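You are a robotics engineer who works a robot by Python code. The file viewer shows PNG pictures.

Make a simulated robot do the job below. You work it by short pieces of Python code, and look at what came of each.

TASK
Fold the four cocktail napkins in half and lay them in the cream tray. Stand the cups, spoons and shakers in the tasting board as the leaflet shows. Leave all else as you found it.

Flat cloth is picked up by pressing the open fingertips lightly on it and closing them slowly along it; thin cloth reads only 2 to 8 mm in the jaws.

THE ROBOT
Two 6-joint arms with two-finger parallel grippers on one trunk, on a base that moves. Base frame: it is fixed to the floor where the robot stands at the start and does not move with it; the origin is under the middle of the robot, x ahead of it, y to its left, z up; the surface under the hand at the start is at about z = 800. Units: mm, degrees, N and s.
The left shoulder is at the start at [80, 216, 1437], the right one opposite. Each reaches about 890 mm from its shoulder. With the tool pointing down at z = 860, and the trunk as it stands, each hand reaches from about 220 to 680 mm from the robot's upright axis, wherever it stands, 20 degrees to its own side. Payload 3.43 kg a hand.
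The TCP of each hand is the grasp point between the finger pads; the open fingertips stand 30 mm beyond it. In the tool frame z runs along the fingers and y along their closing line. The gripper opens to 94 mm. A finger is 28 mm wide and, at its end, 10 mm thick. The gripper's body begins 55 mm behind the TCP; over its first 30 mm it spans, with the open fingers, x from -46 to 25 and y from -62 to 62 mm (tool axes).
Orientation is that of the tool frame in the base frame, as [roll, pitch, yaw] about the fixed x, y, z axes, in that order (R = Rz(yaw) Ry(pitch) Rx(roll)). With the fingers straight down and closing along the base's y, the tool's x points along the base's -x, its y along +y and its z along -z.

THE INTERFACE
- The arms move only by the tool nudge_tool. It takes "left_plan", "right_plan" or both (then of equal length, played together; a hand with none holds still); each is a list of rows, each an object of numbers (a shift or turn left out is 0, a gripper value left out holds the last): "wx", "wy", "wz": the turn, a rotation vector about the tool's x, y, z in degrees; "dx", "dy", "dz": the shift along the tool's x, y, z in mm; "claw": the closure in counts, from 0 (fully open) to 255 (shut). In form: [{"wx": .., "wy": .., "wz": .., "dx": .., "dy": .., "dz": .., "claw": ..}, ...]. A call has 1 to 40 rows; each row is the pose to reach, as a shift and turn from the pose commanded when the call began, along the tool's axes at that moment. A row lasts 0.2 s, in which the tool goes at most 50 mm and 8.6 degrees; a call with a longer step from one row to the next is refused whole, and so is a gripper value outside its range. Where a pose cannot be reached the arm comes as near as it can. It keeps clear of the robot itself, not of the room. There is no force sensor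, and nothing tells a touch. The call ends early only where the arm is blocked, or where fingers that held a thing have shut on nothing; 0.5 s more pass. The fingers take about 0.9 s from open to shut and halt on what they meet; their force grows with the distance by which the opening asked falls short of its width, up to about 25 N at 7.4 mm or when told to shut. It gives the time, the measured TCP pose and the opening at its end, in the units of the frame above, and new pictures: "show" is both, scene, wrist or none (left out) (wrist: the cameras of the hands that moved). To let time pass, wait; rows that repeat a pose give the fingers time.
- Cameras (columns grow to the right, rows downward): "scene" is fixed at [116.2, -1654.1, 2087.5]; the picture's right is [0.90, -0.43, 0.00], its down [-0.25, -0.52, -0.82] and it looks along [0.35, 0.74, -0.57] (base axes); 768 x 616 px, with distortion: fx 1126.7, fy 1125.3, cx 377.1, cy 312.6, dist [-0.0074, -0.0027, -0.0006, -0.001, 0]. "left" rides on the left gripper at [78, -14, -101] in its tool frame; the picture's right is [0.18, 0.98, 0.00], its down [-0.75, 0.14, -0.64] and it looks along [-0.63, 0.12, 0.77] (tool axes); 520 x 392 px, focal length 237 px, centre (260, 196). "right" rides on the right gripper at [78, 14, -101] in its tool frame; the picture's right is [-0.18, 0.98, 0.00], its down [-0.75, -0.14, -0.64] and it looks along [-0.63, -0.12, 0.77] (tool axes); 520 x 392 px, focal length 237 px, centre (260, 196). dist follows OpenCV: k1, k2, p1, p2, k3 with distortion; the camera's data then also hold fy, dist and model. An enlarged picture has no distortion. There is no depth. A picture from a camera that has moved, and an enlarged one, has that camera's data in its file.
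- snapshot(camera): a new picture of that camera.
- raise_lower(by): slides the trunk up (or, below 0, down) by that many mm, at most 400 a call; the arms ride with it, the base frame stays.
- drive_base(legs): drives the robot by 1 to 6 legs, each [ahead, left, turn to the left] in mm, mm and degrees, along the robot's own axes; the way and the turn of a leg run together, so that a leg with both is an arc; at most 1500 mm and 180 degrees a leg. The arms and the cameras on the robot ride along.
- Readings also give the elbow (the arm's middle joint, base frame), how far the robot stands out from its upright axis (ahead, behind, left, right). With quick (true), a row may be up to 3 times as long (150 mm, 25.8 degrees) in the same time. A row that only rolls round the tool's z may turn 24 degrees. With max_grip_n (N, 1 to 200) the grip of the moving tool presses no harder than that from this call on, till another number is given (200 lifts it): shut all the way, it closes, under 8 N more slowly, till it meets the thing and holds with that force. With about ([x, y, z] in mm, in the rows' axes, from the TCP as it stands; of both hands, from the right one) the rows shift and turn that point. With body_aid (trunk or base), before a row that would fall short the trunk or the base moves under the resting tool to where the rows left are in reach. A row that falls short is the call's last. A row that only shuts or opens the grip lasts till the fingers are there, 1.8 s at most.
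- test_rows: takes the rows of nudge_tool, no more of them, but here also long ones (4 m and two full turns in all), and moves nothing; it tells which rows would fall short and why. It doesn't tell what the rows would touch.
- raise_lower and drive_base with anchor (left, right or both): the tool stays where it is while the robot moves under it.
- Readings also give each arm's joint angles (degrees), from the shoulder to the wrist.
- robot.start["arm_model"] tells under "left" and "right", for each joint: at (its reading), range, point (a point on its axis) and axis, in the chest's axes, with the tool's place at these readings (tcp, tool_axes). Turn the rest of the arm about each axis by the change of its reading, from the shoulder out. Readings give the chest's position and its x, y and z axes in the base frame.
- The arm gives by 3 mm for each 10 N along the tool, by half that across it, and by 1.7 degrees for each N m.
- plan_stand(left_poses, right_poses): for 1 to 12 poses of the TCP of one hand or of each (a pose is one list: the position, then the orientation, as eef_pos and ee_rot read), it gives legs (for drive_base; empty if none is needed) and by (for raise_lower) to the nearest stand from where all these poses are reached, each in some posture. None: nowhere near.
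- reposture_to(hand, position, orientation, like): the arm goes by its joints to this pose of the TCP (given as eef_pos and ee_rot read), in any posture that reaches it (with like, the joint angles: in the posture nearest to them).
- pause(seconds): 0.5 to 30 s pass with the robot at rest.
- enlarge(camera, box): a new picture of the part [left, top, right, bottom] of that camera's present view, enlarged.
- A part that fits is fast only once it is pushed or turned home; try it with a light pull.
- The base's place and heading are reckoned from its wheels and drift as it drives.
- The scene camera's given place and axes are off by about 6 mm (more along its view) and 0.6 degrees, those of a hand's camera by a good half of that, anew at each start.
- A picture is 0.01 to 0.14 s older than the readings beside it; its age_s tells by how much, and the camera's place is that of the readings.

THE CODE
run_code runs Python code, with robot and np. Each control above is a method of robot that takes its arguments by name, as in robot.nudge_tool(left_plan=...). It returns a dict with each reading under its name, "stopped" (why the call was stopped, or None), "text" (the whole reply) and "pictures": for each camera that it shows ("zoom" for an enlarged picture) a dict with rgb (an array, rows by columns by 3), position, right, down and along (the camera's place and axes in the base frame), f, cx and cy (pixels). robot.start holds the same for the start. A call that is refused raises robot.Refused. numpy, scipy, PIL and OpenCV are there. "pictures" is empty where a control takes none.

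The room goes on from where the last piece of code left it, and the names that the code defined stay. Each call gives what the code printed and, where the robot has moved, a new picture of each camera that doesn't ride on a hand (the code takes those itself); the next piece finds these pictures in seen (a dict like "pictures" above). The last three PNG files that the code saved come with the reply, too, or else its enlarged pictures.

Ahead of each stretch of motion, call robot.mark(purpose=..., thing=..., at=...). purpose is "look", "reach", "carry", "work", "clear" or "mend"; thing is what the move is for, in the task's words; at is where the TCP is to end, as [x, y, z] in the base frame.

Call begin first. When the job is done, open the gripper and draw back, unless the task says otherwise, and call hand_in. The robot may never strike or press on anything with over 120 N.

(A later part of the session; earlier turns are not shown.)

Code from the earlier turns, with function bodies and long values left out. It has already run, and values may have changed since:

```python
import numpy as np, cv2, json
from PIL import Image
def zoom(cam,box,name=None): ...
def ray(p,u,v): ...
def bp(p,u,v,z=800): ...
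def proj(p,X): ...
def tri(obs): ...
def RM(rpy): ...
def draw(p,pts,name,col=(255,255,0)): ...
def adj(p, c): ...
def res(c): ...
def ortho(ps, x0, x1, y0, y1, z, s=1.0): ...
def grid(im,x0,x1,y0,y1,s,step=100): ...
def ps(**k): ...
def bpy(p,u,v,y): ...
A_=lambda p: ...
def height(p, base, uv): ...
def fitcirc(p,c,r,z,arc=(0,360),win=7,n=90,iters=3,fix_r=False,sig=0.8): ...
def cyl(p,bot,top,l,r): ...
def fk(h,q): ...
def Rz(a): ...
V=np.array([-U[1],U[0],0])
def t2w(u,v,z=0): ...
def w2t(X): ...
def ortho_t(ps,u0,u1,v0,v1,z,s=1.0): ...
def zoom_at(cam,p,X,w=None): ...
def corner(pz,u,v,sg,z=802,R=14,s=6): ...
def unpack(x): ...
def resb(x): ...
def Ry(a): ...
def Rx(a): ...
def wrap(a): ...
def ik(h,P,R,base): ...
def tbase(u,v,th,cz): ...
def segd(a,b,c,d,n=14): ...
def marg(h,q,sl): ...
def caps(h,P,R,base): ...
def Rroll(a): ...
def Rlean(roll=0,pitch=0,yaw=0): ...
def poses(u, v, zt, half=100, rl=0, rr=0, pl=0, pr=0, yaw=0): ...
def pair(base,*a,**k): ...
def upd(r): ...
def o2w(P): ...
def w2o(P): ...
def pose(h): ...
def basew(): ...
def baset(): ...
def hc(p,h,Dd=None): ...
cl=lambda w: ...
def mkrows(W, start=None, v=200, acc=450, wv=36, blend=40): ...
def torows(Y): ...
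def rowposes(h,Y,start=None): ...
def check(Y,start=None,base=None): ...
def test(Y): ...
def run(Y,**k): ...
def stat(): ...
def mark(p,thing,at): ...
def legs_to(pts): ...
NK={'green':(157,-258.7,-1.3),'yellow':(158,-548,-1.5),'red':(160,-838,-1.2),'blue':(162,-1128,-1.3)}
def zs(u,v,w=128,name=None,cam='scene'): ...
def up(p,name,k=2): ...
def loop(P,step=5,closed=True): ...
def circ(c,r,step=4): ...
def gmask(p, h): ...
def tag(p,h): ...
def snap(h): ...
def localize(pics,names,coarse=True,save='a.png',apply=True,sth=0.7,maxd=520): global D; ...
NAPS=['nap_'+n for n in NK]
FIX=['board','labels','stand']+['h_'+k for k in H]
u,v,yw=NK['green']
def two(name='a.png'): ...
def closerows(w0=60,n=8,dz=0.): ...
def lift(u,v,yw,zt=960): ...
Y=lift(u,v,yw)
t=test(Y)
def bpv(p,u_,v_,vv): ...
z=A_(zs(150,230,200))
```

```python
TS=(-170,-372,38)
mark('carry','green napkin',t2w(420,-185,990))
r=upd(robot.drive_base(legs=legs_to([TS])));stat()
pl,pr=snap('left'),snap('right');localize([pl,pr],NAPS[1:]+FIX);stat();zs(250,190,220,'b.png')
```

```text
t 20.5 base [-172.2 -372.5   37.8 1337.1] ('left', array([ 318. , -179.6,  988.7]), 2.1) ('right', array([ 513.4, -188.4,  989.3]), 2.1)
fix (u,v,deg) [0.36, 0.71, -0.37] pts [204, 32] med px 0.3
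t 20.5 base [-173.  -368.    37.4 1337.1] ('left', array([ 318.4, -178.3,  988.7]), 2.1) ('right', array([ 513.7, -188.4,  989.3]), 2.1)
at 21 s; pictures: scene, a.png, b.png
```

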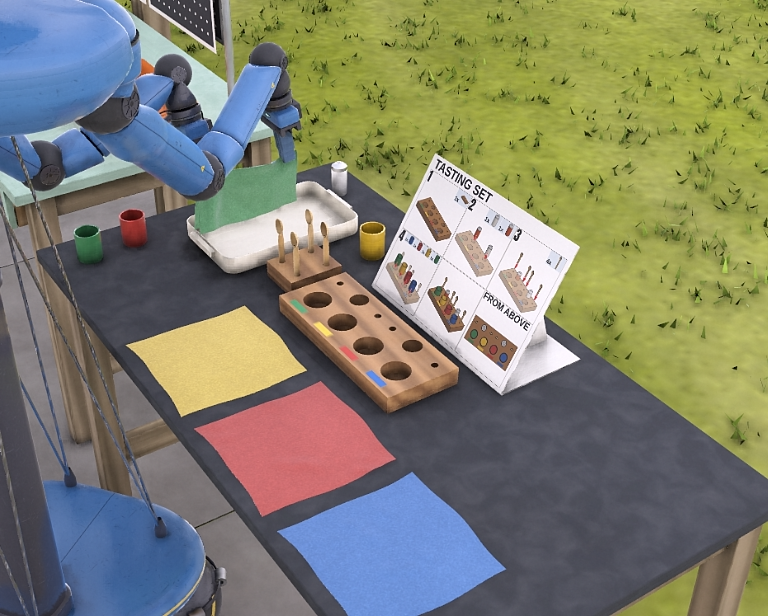

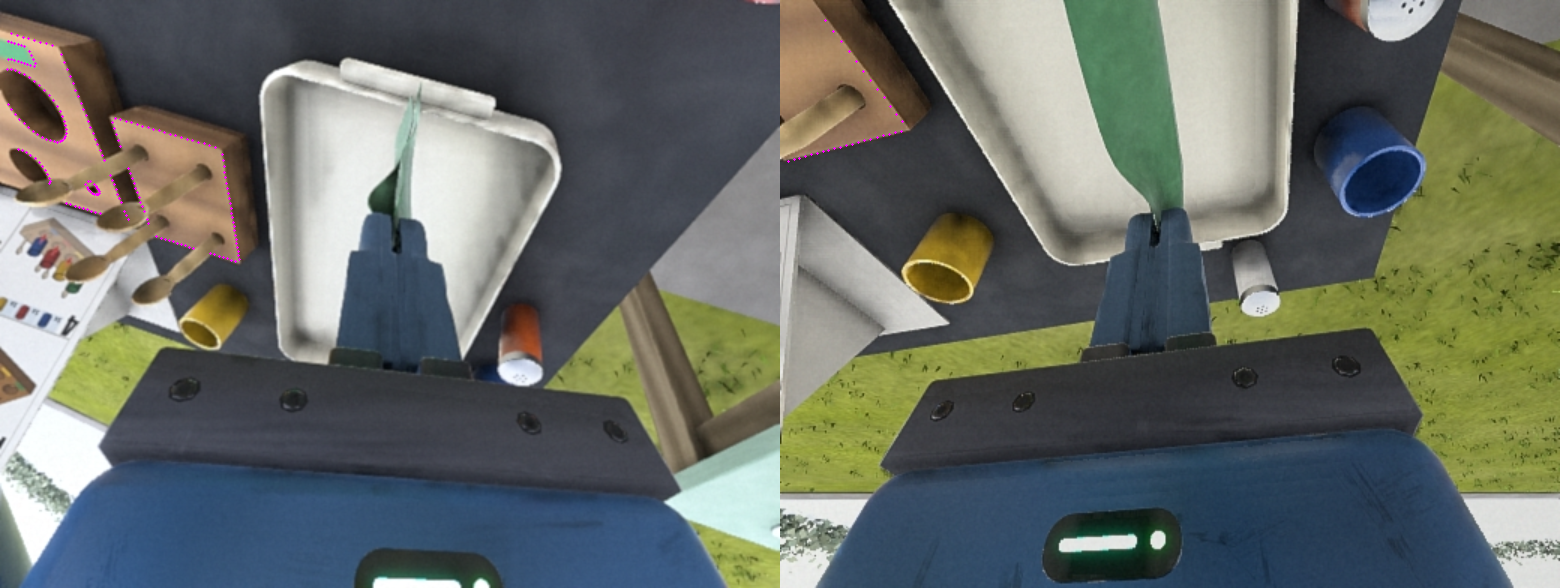

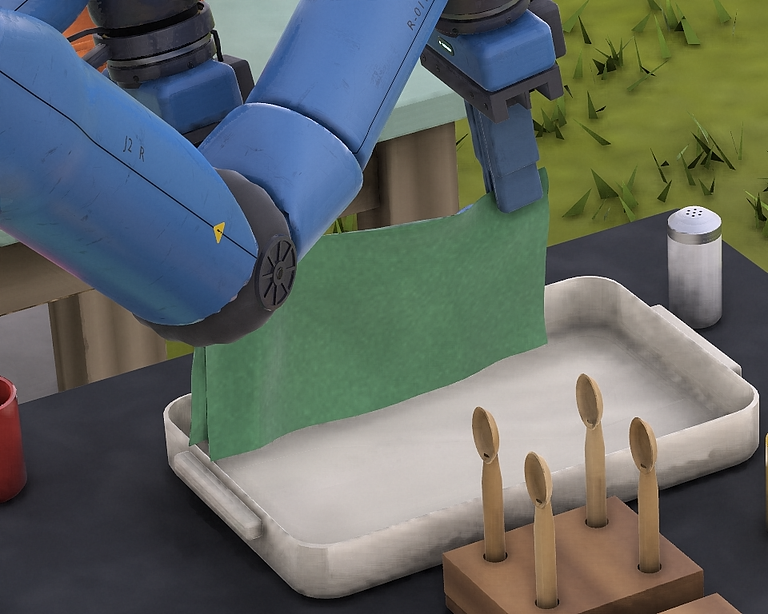

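```python
def lay(zf,uc=471,v0=-126,Lh=112):
    K=[(v0+6,zf+Lh+30,dict(rl=11,pl=5,pr=9,rr=-3)),(v0+2,zf+Lh+3,dict(rl=8,pl=5,pr=9,rr=-7)),(v0-39,zf+84,dict(rl=4,pl=5,pr=8,rr=-11)),(v0-84,zf+44,dict(rl=-1,pl=4,pr=7,rr=-16)),(v0-114,zf+9,dict(rl=-5,pl=3,pr=6,rr=-19))]
    P=[poses(uc,v,z,half=98.5,**k) for v,z,k in K]
    return mkrows({'left':[(*p[0],0) for p in P],'right':[(*p[1],0) for p in P]},v=[90,70,70,70,60],acc=200,blend=25),K[-1]
Y,KE=lay(804);check(Y);t=test(Y)
if 'every row' in t:
    mark('carry','green napkin',t2w(471,-240,843));r=run(Y);stat();two();zs(270,215,200,'b.png')
```

```text
rows 20 margin {'left': 2.4, 'right': 5.5} arm gap 24.3
every row is in reach
t 25.2 base [-171.7 -367.6   37.4 1337.1] ('left', array([ 372.1, -242.3,  842.4]), 2.2) ('right', array([ 567.4, -249.3,  840.7]), 2.1)
at 25 s; pictures: scene, a.png, b.png
```

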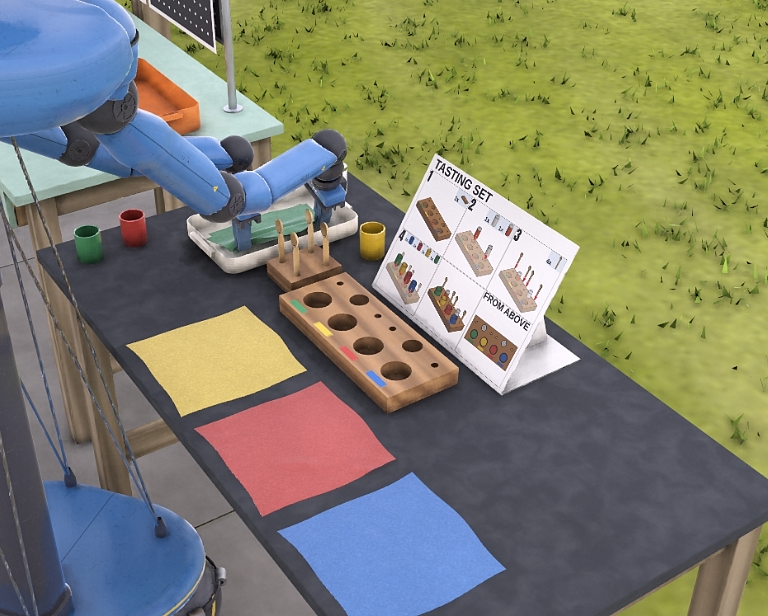

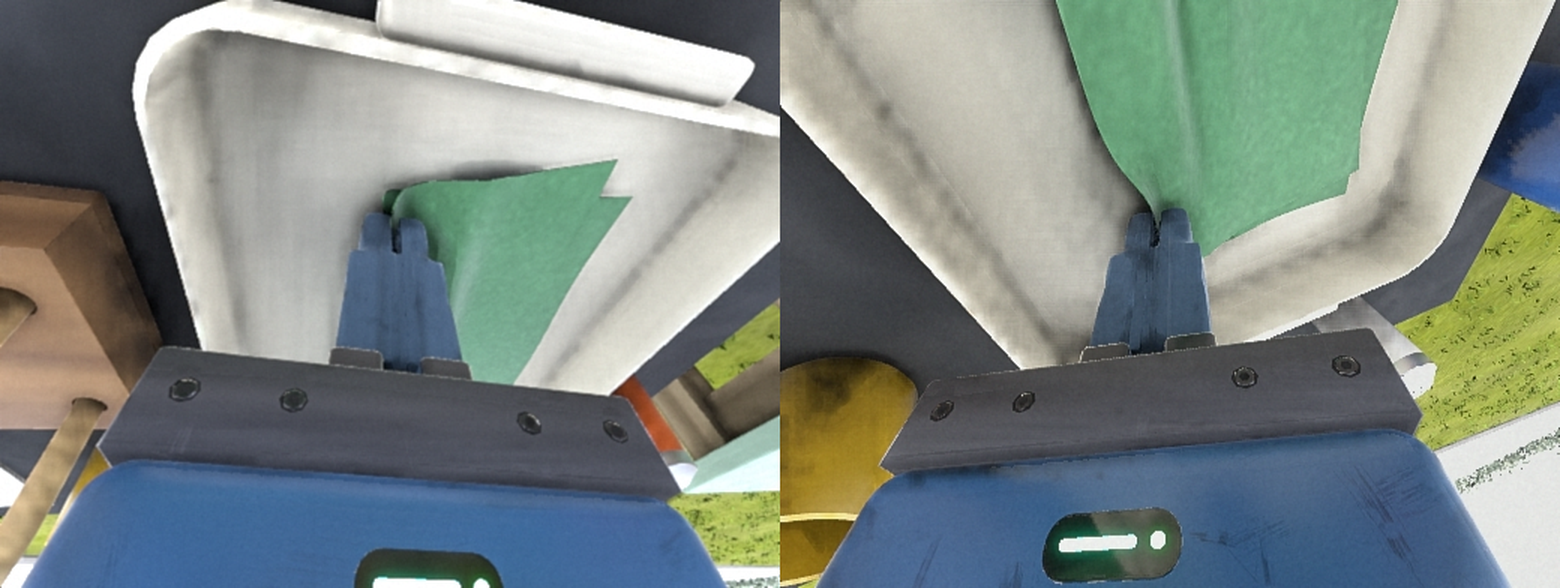

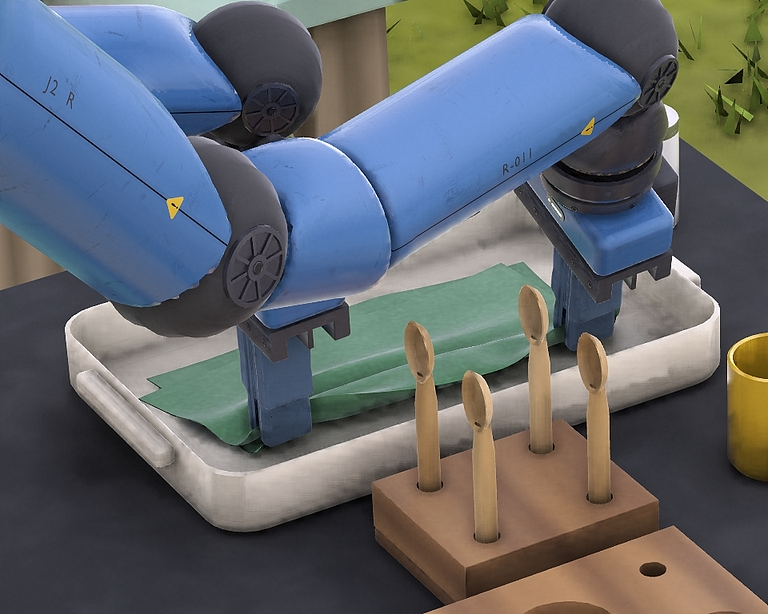

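```python
def release(KE,uc=471,ready=True):
    v,z,k=KE;b=baset()
    K=[(poses(uc,v-10,z+3,half=98.5,**k),26),(poses(uc,v-17,z+45,half=99,**k),30)]
    if ready: K.append((poses(b[0]+595,b[1]+175,885,yaw=-1.4),60))
    return mkrows({'left':[(*p[0],w) for p,w in K],'right':[(*p[1],w) for p,w in K]},v=[25,80,150][:len(K)],acc=300,blend=[3,20,20][:len(K)])
Y=release(KE);check(Y);t=test(Y)
if 'every row' in t:
    mark('clear','green napkin',t2w(423,-193,915));r=run(Y);stat();two();zs(270,215,200,'b.png')
    pl,pr=snap('left'),snap('right')
    Image.fromarray(np.hstack([grid(ortho_t([hc(r_,h)],280,660,-330,-70,806,2),280,660,-330,-70,2,50) for r_,h in((robot.snapshot(camera='left')['pictures']['left'],'left'),(robot.snapshot(camera='right')['pictures']['right'],'right'))])).save('c.png')
```

```text
rows 9 margin {'left': 2.6, 'right': 12.2} arm gap 18.8
every row is in reach
t 27.7 base [-171.4 -367.7   37.4 1337.1] ('left', array([ 324. , -190.9,  915.2]), 60.2) ('right', array([ 523.9, -195.4,  915.4]), 60.6)
at 28 s; pictures: scene, a.png, b.png, c.png
```

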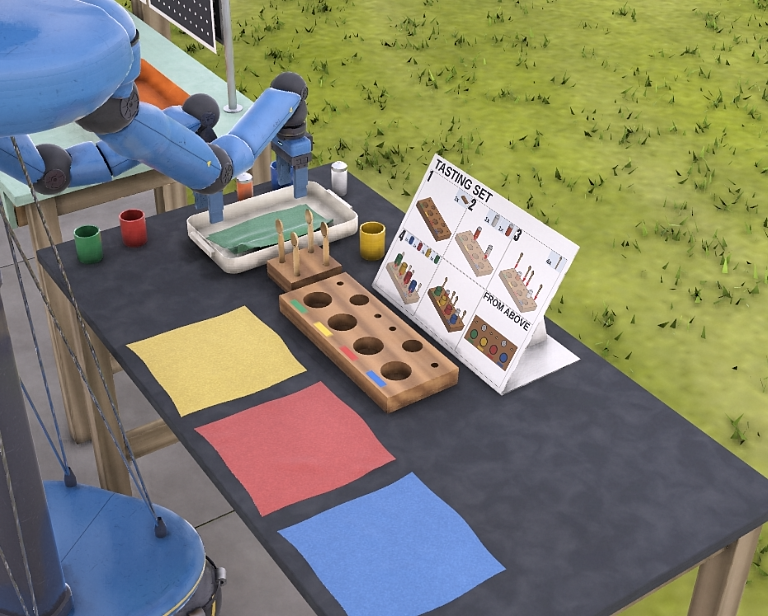

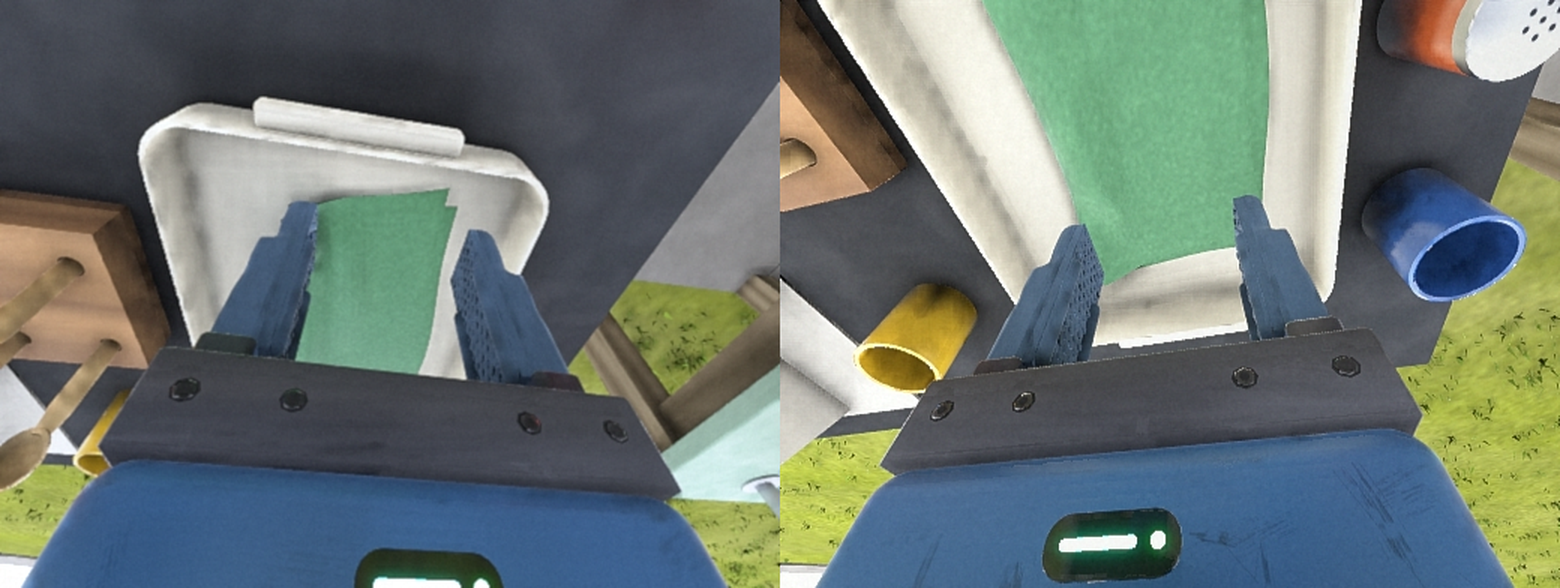

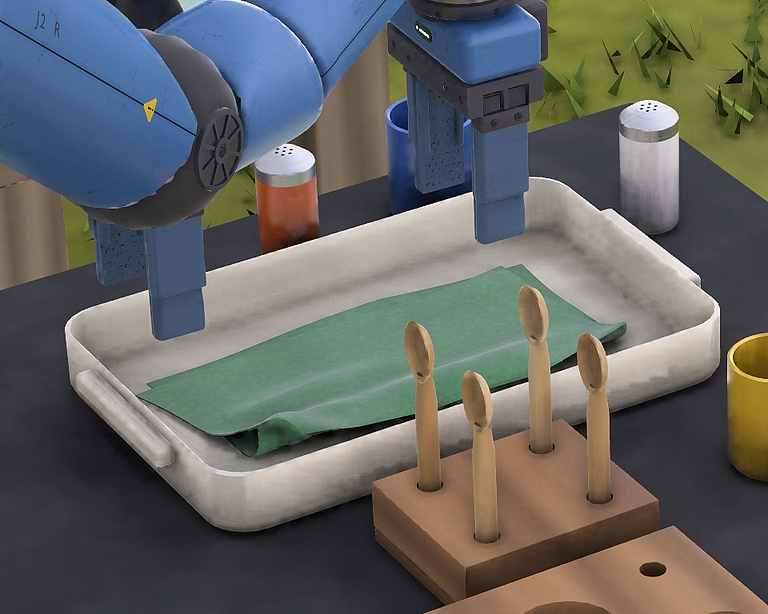

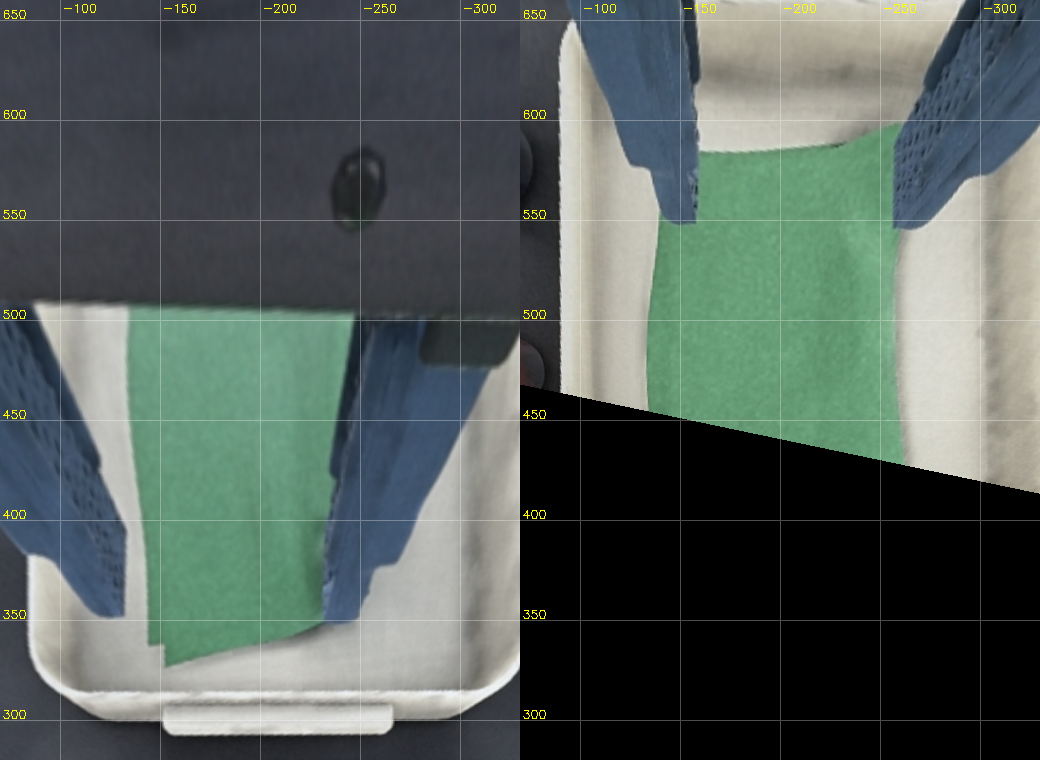

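```python
z=A_(zs(250,232,110,'a.png'));z=A_(zs(270,225,170));Image.fromarray(grid(ortho_t([z],280,660,-330,-70,806,2),280,660,-330,-70,2,50)).save('b.png');zoom('left',[170,95,330,215],'c.png')
```

```text
at 28 s; pictures: a.png, b.png, c.png
```

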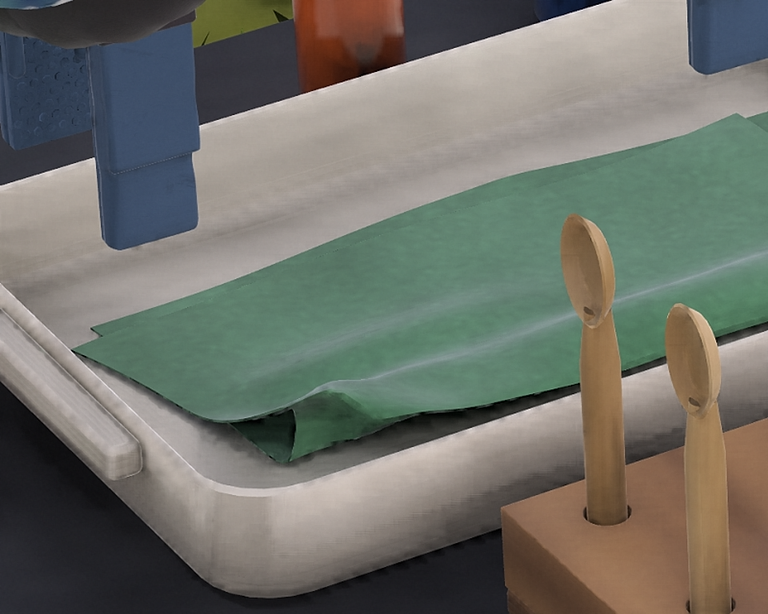

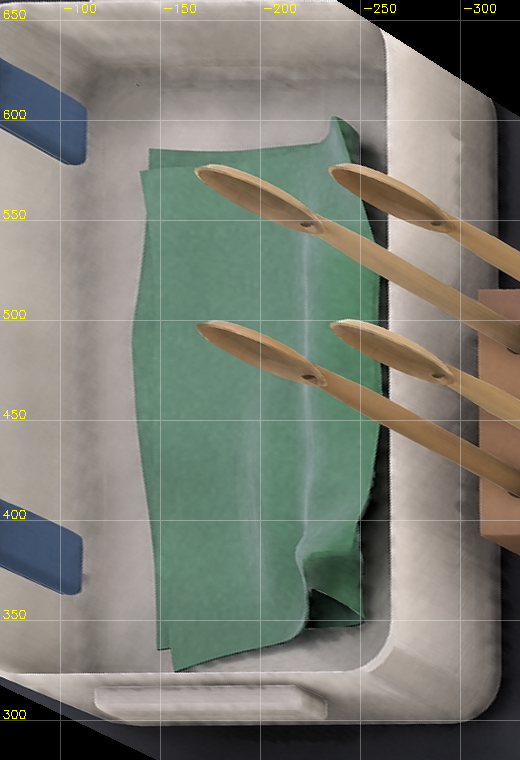

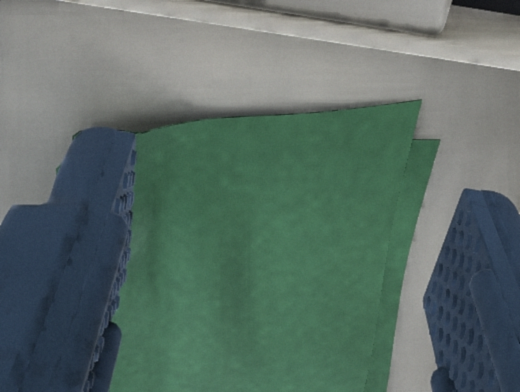

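```python
def goto_nap(n):
    u,v,yw=NK[n];b=baset();mark('reach',n+' napkin',t2w(u,v,915))
    upd(robot.drive_base(legs=legs_to([(b[0]-205,b[1]-85,38),(u-595,v-180,38)])));stat()
    rest=list(NK)[list(NK).index(n):]
    localize([snap('left'),snap('right')],['nap_'+k for k in rest]+FIX);stat()
goto_nap('yellow')
```

```text
t 31.8 base [-439.7 -729.7   37.9 1337.1] ('left', array([  53.5, -547.3,  915.6]), 60.2) ('right', array([ 253.8, -550.6,  915.6]), 60.6)
fix (u,v,deg) [3.54, -2.67, 0.38] pts [105, 280] med px 0.37
t 31.8 base [-434.9 -736.3   38.3 1337.1] ('left', array([  57.1, -550.7,  915.6]), 60.2) ('right', array([ 257.4, -552.6,  915.6]), 60.6)
at 32 s; pictures: scene, a.png
```

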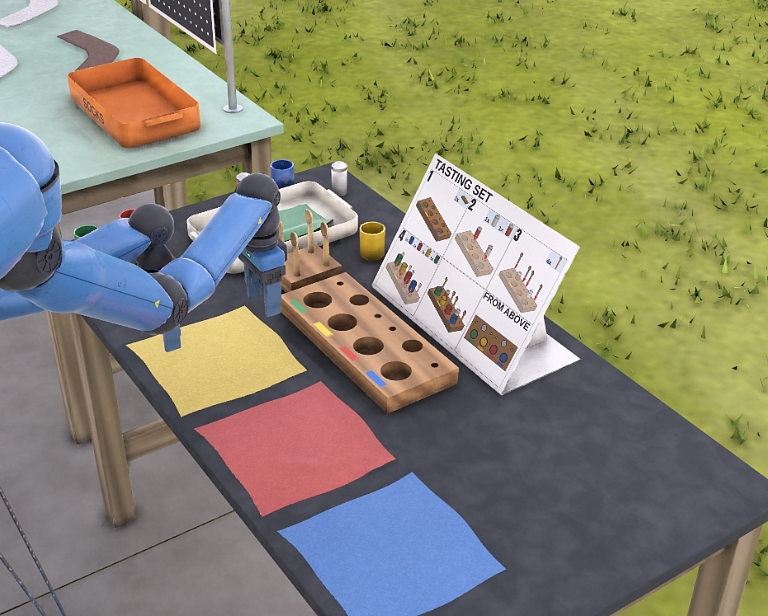

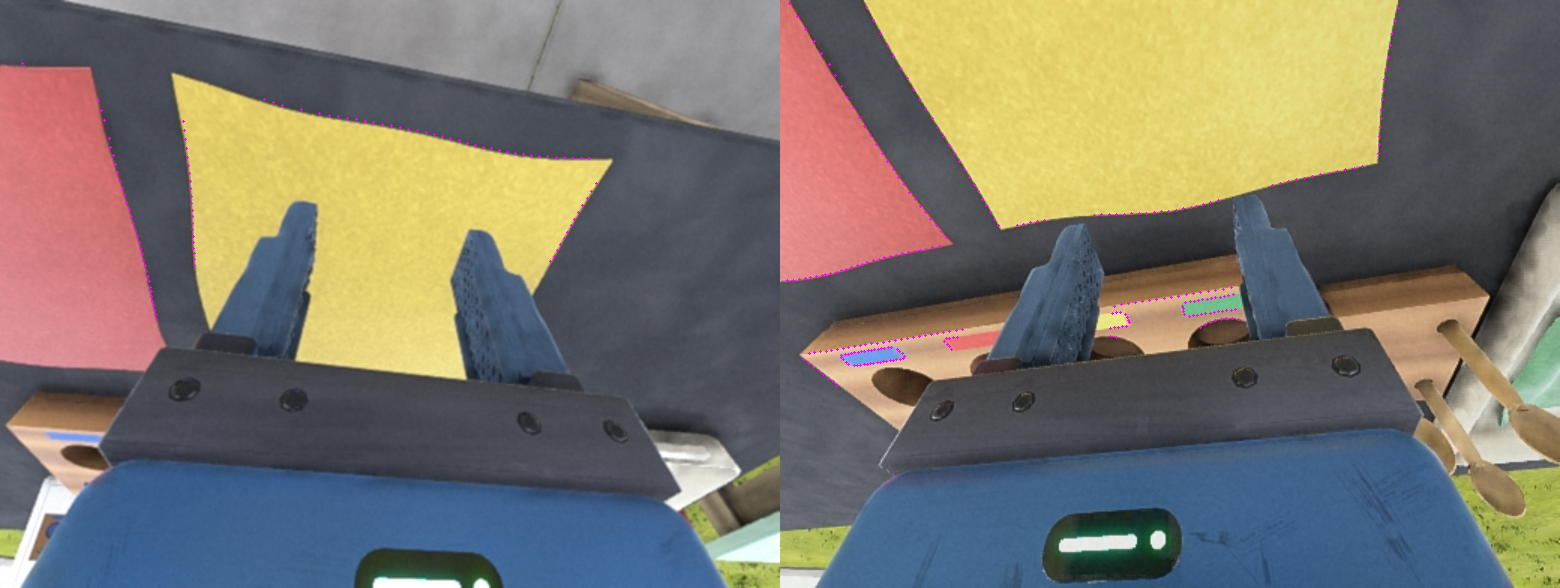

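```python
def pinch(n,zp=799.0):
    u,v,yw=NK[n];a=poses(u,v,809,yaw=yw);b=poses(u,v,zp,yaw=yw)
    Y=mkrows({'left':[(*a[0],60),(*b[0],60)],'right':[(*a[1],60),(*b[1],60)]},v=[130,25],blend=4);check(Y)
    mark('reach',n+' napkin',t2w(u,v,830));run(Y);stat()
    mark('work',n+' napkin',t2w(u,v,831))
    Yc=np.array([[0,0,-.1*(i+1),0,0,0,cl(60*(1-(i+1)/9))] for i in range(9)]+[[0,0,-1.,0,0,0,255]])
    r=run({'left':Yc,'right':Yc});stat()
    if r['stopped']:
        run({h:np.array([[0,0,0,0,0,0,255.]]) for h in('left','right')});stat()
pinch('yellow');two();zs(225,340,220,'b.png')
```

```text
rows 6 margin {'left': 10.8, 'right': 8.9} arm gap 19.7
t 34.3 base [-436.2 -735.4   38.3 1337.1] ('left', array([  58.2, -544.4,  831.9]), 60.2) ('right', array([ 258. , -549.4,  831.1]), 60.6)
t 38.9 base [-436.  -735.4   38.3 1337.1] ('left', array([  58.5, -544.6,  832. ]), 2.1) ('right', array([ 257.4, -550. ,  831.6]), 3.0)
at 39 s; pictures: scene, a.png, b.png
```

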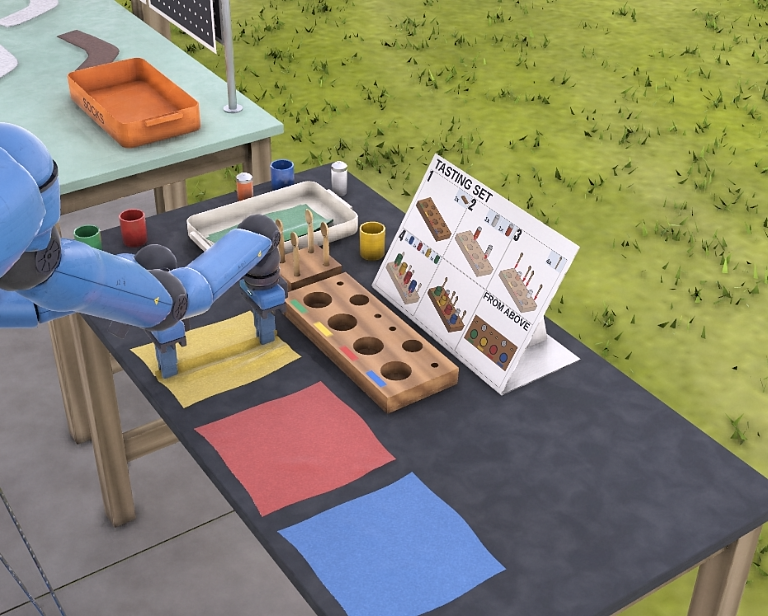

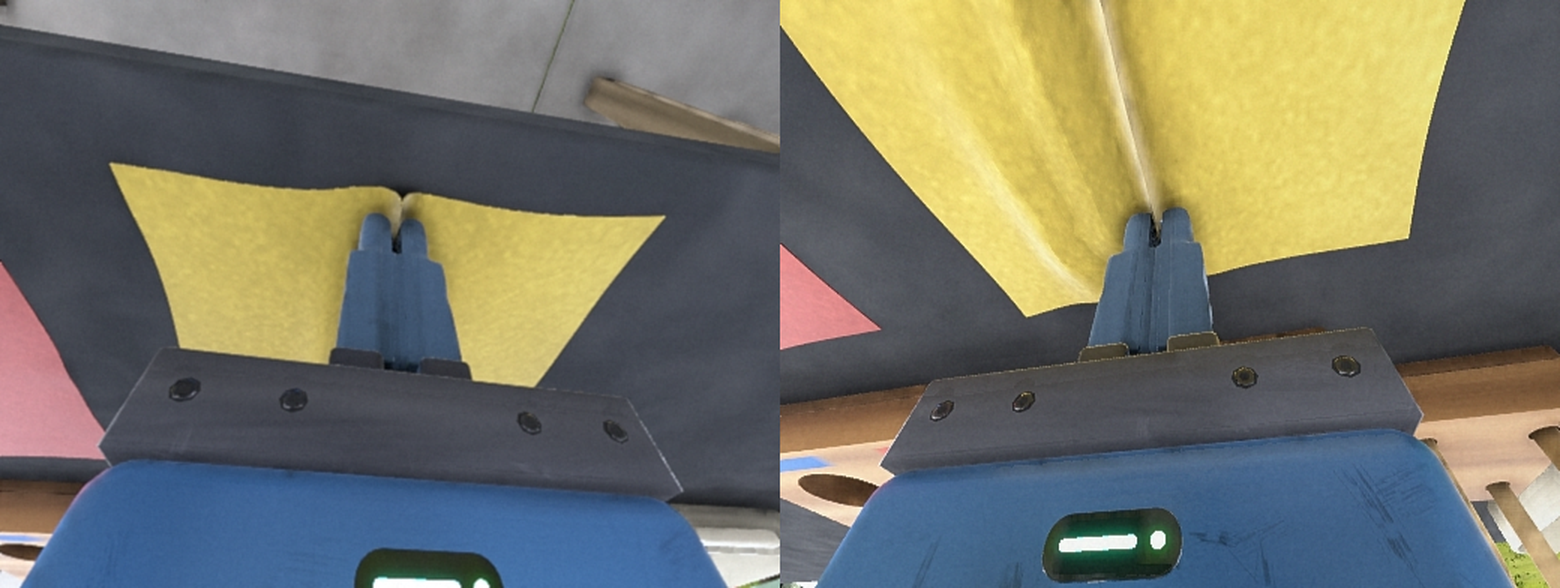

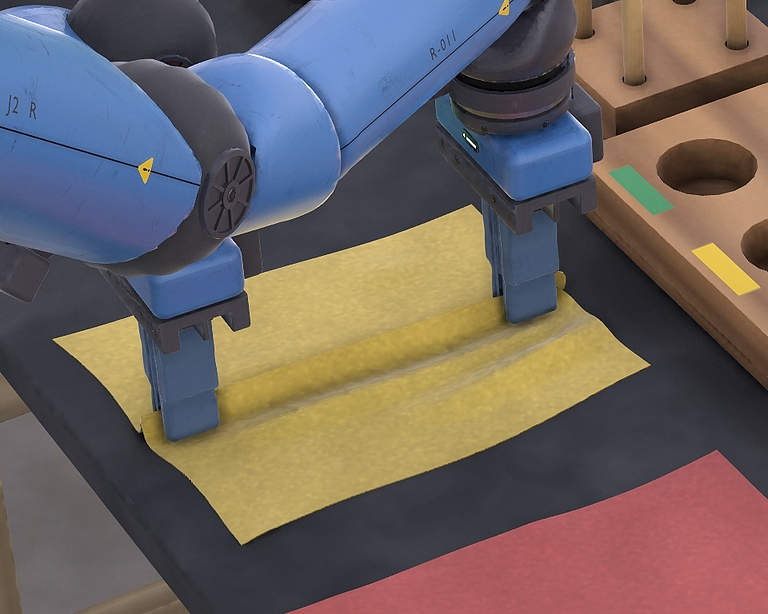

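```python
def do_lift(n,zt=965):
    u,v,yw=NK[n];a=poses(u,v,860,yaw=yw,half=99.5);b=poses(u+12,v+12,zt,rl=12,pl=5,pr=9,rr=-3,half=99,yaw=0)
    Y=mkrows({'left':[(*a[0],0),(*b[0],0)],'right':[(*a[1],0),(*b[1],0)]},v=[110,120],acc=250);check(Y);t=test(Y)
    if 'every row' in t:
        mark('work',n+' napkin',t2w(u+12,v+12,zt+30));run(Y);stat()
do_lift('yellow');two();zs(215,290,220,'b.png')
```

```text
rows 9 margin {'left': 2.8, 'right': 7.2} arm gap 22.1
every row is in reach
t 41.2 base [-434.5 -734.9   38.3 1337. ] ('left', array([  68.9, -528.7,  992.7]), 2.0) ('right', array([ 266.3, -536.7,  992.6]), 2.4)
at 43 s; pictures: scene, a.png, b.png
```

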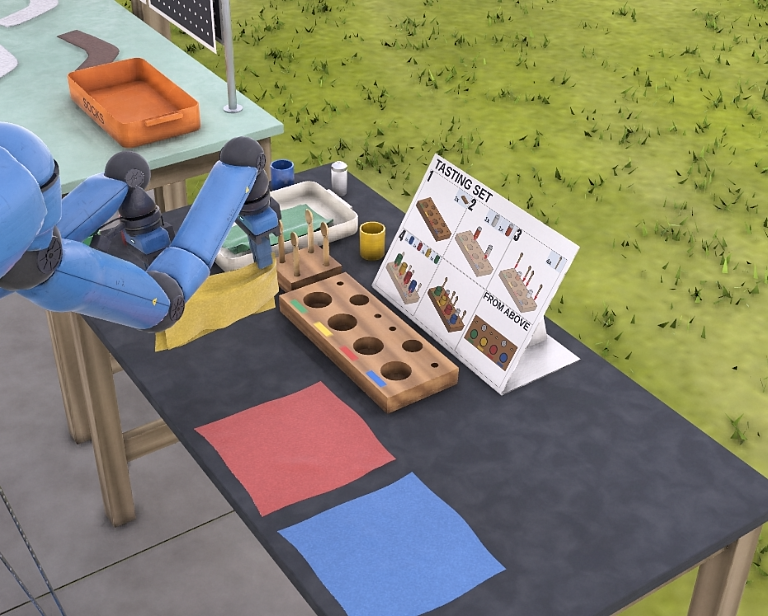

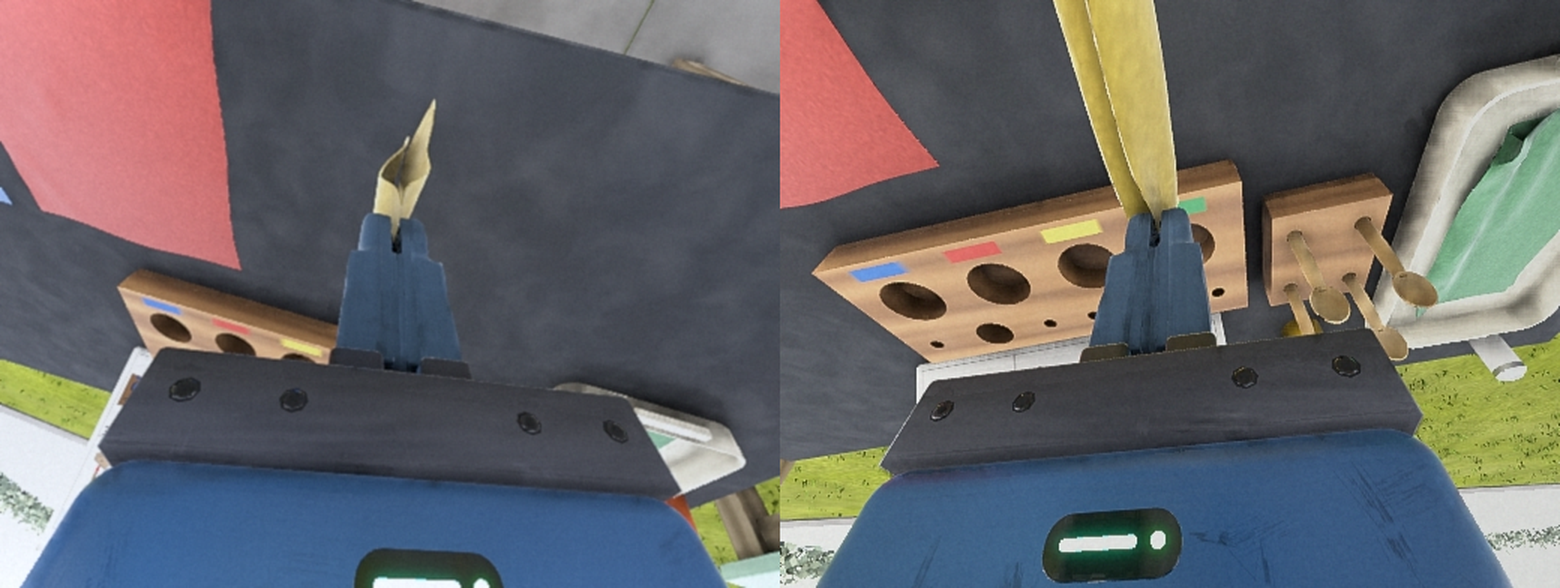

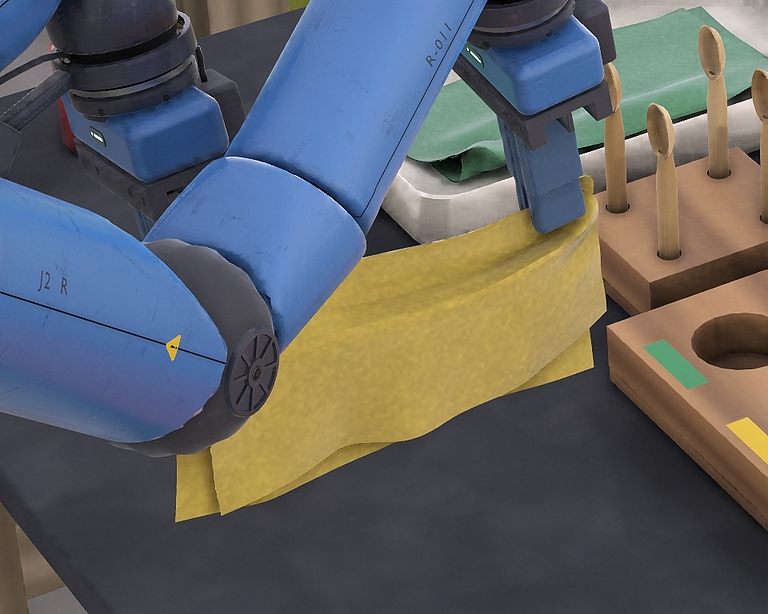

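```python
zs(262,285,90,'a.png');zoom('right',[170,0,350,170],'b.png');zoom('left',[200,50,340,170],'c.png')
z=A_(zs(215,290,220))
for q in[(176,521),(221,515),(593,368),(606,309),(588,176),(420,437)]: print(bpv(z,*q,-535))
```

```text
[  41.3 -535.   851.6]
[  66.1 -535.   845.4]
[ 289.3 -535.   855.4]
[ 299.2 -535.   890.8]
[ 292.4 -535.   978.4]
[ 183.  -535.   850.2]
at 43 s; pictures: a.png, b.png, c.png
```

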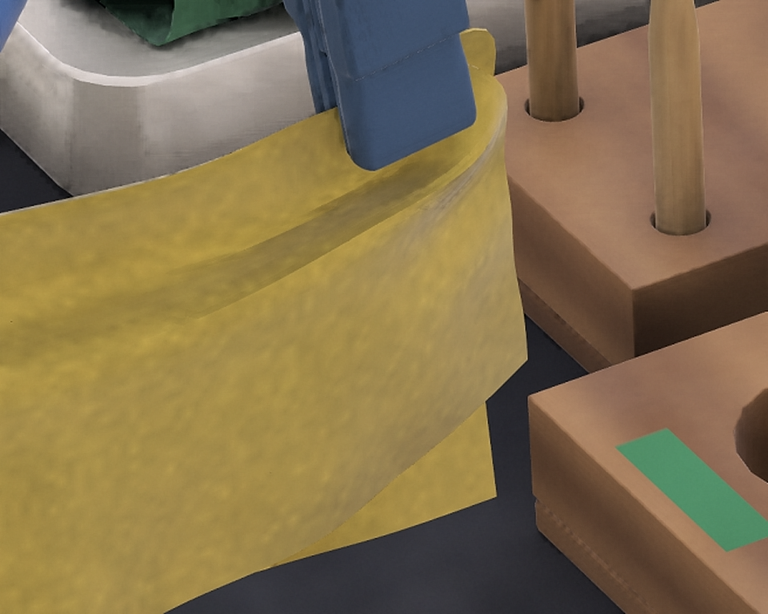

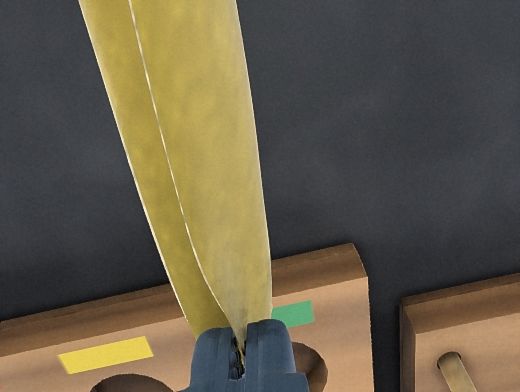

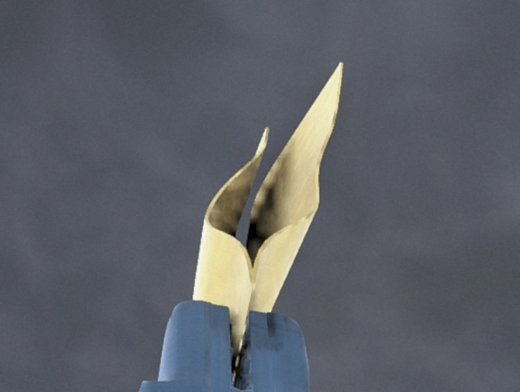

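```python
def layK(zf,v0,sg,Lh=112):
    if sg<0: return [(v0+6,zf+Lh+28,dict(rl=11,pl=5,pr=9,rr=-3)),(v0+2,zf+Lh+3,dict(rl=7,pl=5,pr=9,rr=-8)),(v0-39,zf+84,dict(rl=1,pl=5,pr=8,rr=-14)),(v0-84,zf+44,dict(rl=-7,pl=4,pr=7,rr=-22)),(v0-114,zf+10,dict(rl=-13,pl=3,pr=6,rr=-27))]
    return [(v0-6,zf+Lh+28,dict(rl=15,pl=5,pr=13,rr=0)),(v0-2,zf+Lh+3,dict(rl=17,pl=5,pr=12,rr=1)),(v0+39,zf+84,dict(rl=21,pl=5,pr=11,rr=4)),(v0+84,zf+44,dict(rl=26,pl=5,pr=11,rr=8)),(v0+116,zf+10,dict(rl=29,pl=5,pr=11,rr=12))]
out=[]
for ua in(-170,-160):
  for va in(-300,-315,-330,-345,-370):
    for th in(35,38,41):
        b=tbase(ua,va,th,1337);r=[pair(b,470,v,z,half=99,**k) for v,z,k in layK(810,-277,1)]
        m=[min(x[i] for x in r) for i in range(3)]
        out.append((min(m[0],m[1]/4,m[2]/5),*m,ua,va,th))
out.sort(reverse=True)
for o in out[:10]: print(np.array(o))
```

```text
[   2.     2.    12.2  108.4 -160.  -370.    41. ]
[   2.     4.8    8.   110.2 -160.  -345.    38. ]
[   2.     2.4    7.9  114.6 -170.  -345.    38. ]
[   1.6    4.1    6.5  112.8 -160.  -330.    35. ]
[   1.6    1.6    6.5  114.6 -170.  -330.    35. ]
[   1.4    1.4   10.7  113.7 -160.  -345.    35. ]
[   1.3    3.2    5.   107.2 -160.  -345.    41. ]
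[   0.9    6.1    3.7  109.6 -160.  -330.    38. ]
[   0.9    4.3    3.6  114.  -170.  -330.    38. ]
[   0.6    4.1    2.2  114.6 -170.  -315.    35. ]
at 43 s; pictures: none, as the robot has not moved
```

```python
def goto_tray(n,TS,rest):
    b=baset();mark('carry',n+' napkin',t2w(TS[0]+605,TS[1]+195,993))
    upd(robot.drive_base(legs=legs_to([(b[0]+45,-470,38),TS])));stat()
    localize([snap('left'),snap('right')],['nap_'+k for k in rest]+FIX);stat()
goto_tray('yellow',(-163,-356,38),['red','blue']);zs(255,190,200,'b.png')
```

```text
t 48.0 base [-162.9 -352.3   37.9 1337.1] ('left', array([ 342.6, -150.5,  992.6]), 2.0) ('right', array([ 539.6, -159.9,  993.4]), 2.4)
fix (u,v,deg) [-2.14, -0.81, 0.11] pts [129, 7] med px 0.33
t 48.0 base [-164.7 -354.2   38.  1337.1] ('left', array([ 340.5, -151.5,  992.6]), 2.0) ('right', array([ 537.5, -160.5,  993.4]), 2.4)
at 49 s; pictures: scene, a.png, b.png
```

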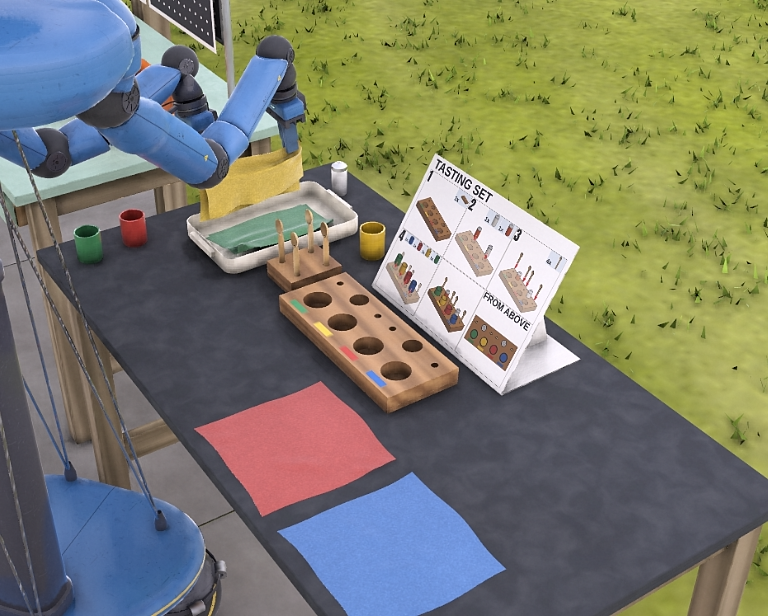

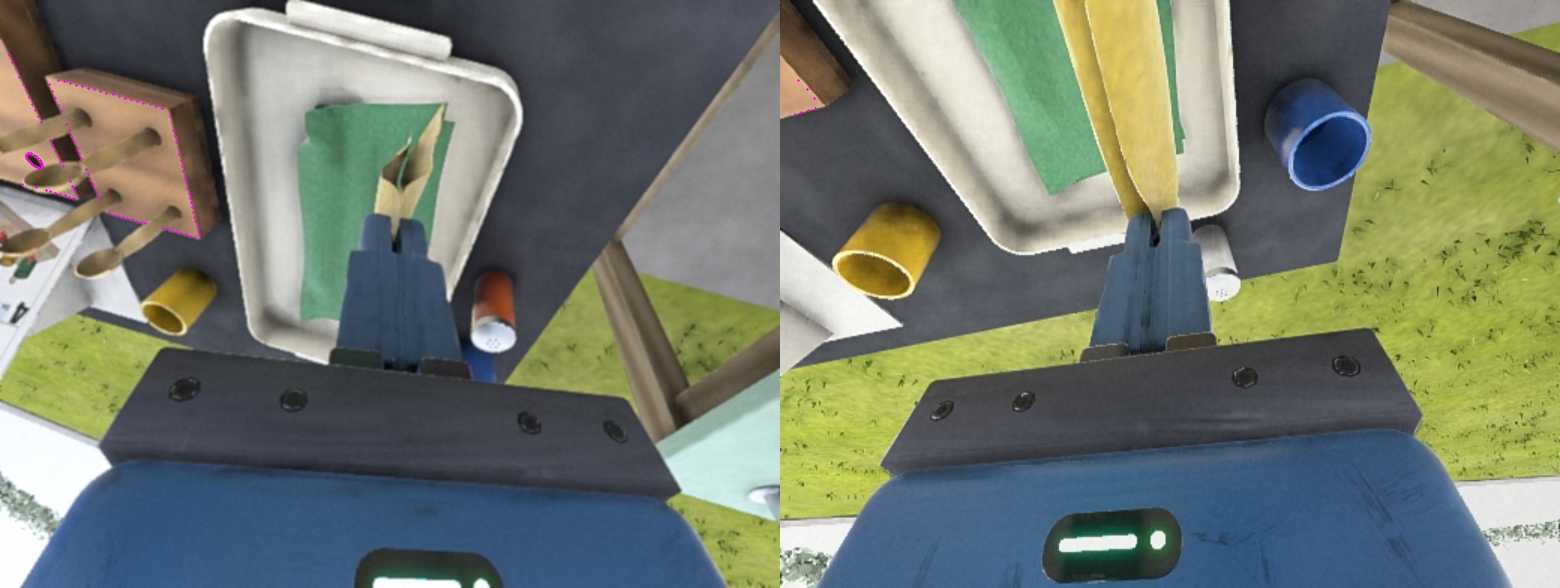

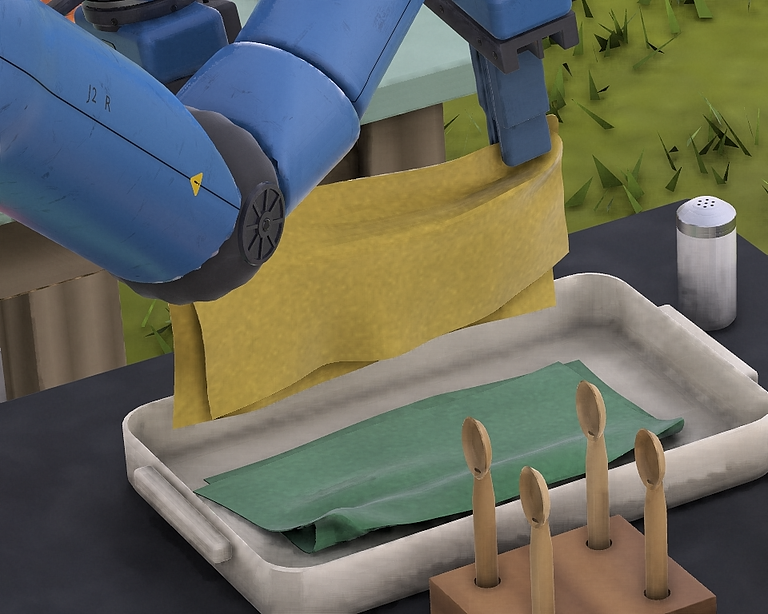

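```python
def do_lay(n,K,uc=470,half=99):
    P=[poses(uc,v,z,half=half,**k) for v,z,k in K]
    Y=mkrows({'left':[(*p[0],0) for p in P],'right':[(*p[1],0) for p in P]},v=[110,70,70,70,60],acc=200,blend=25);check(Y);t=test(Y)
    if 'every row' in t:
        mark('carry',n+' napkin',t2w(uc,K[-1][0],K[-1][1]+28));run(Y);stat()
K=layK(809,-273,1);K[0]=(K[0][0],957,K[0][2]);do_lay('yellow',K);two();zs(270,215,200,'b.png')
```

```text
rows 22 margin {'left': 3.1, 'right': 1.1} arm gap 13.3
every row is in reach
t 53.7 base [-163.5 -353.4   38.  1337.1] ('left', array([ 370. , -141.6,  845.4]), 2.1) ('right', array([ 563.8, -149.9,  847.7]), 2.4)
at 54 s; pictures: scene, a.png, b.png
```

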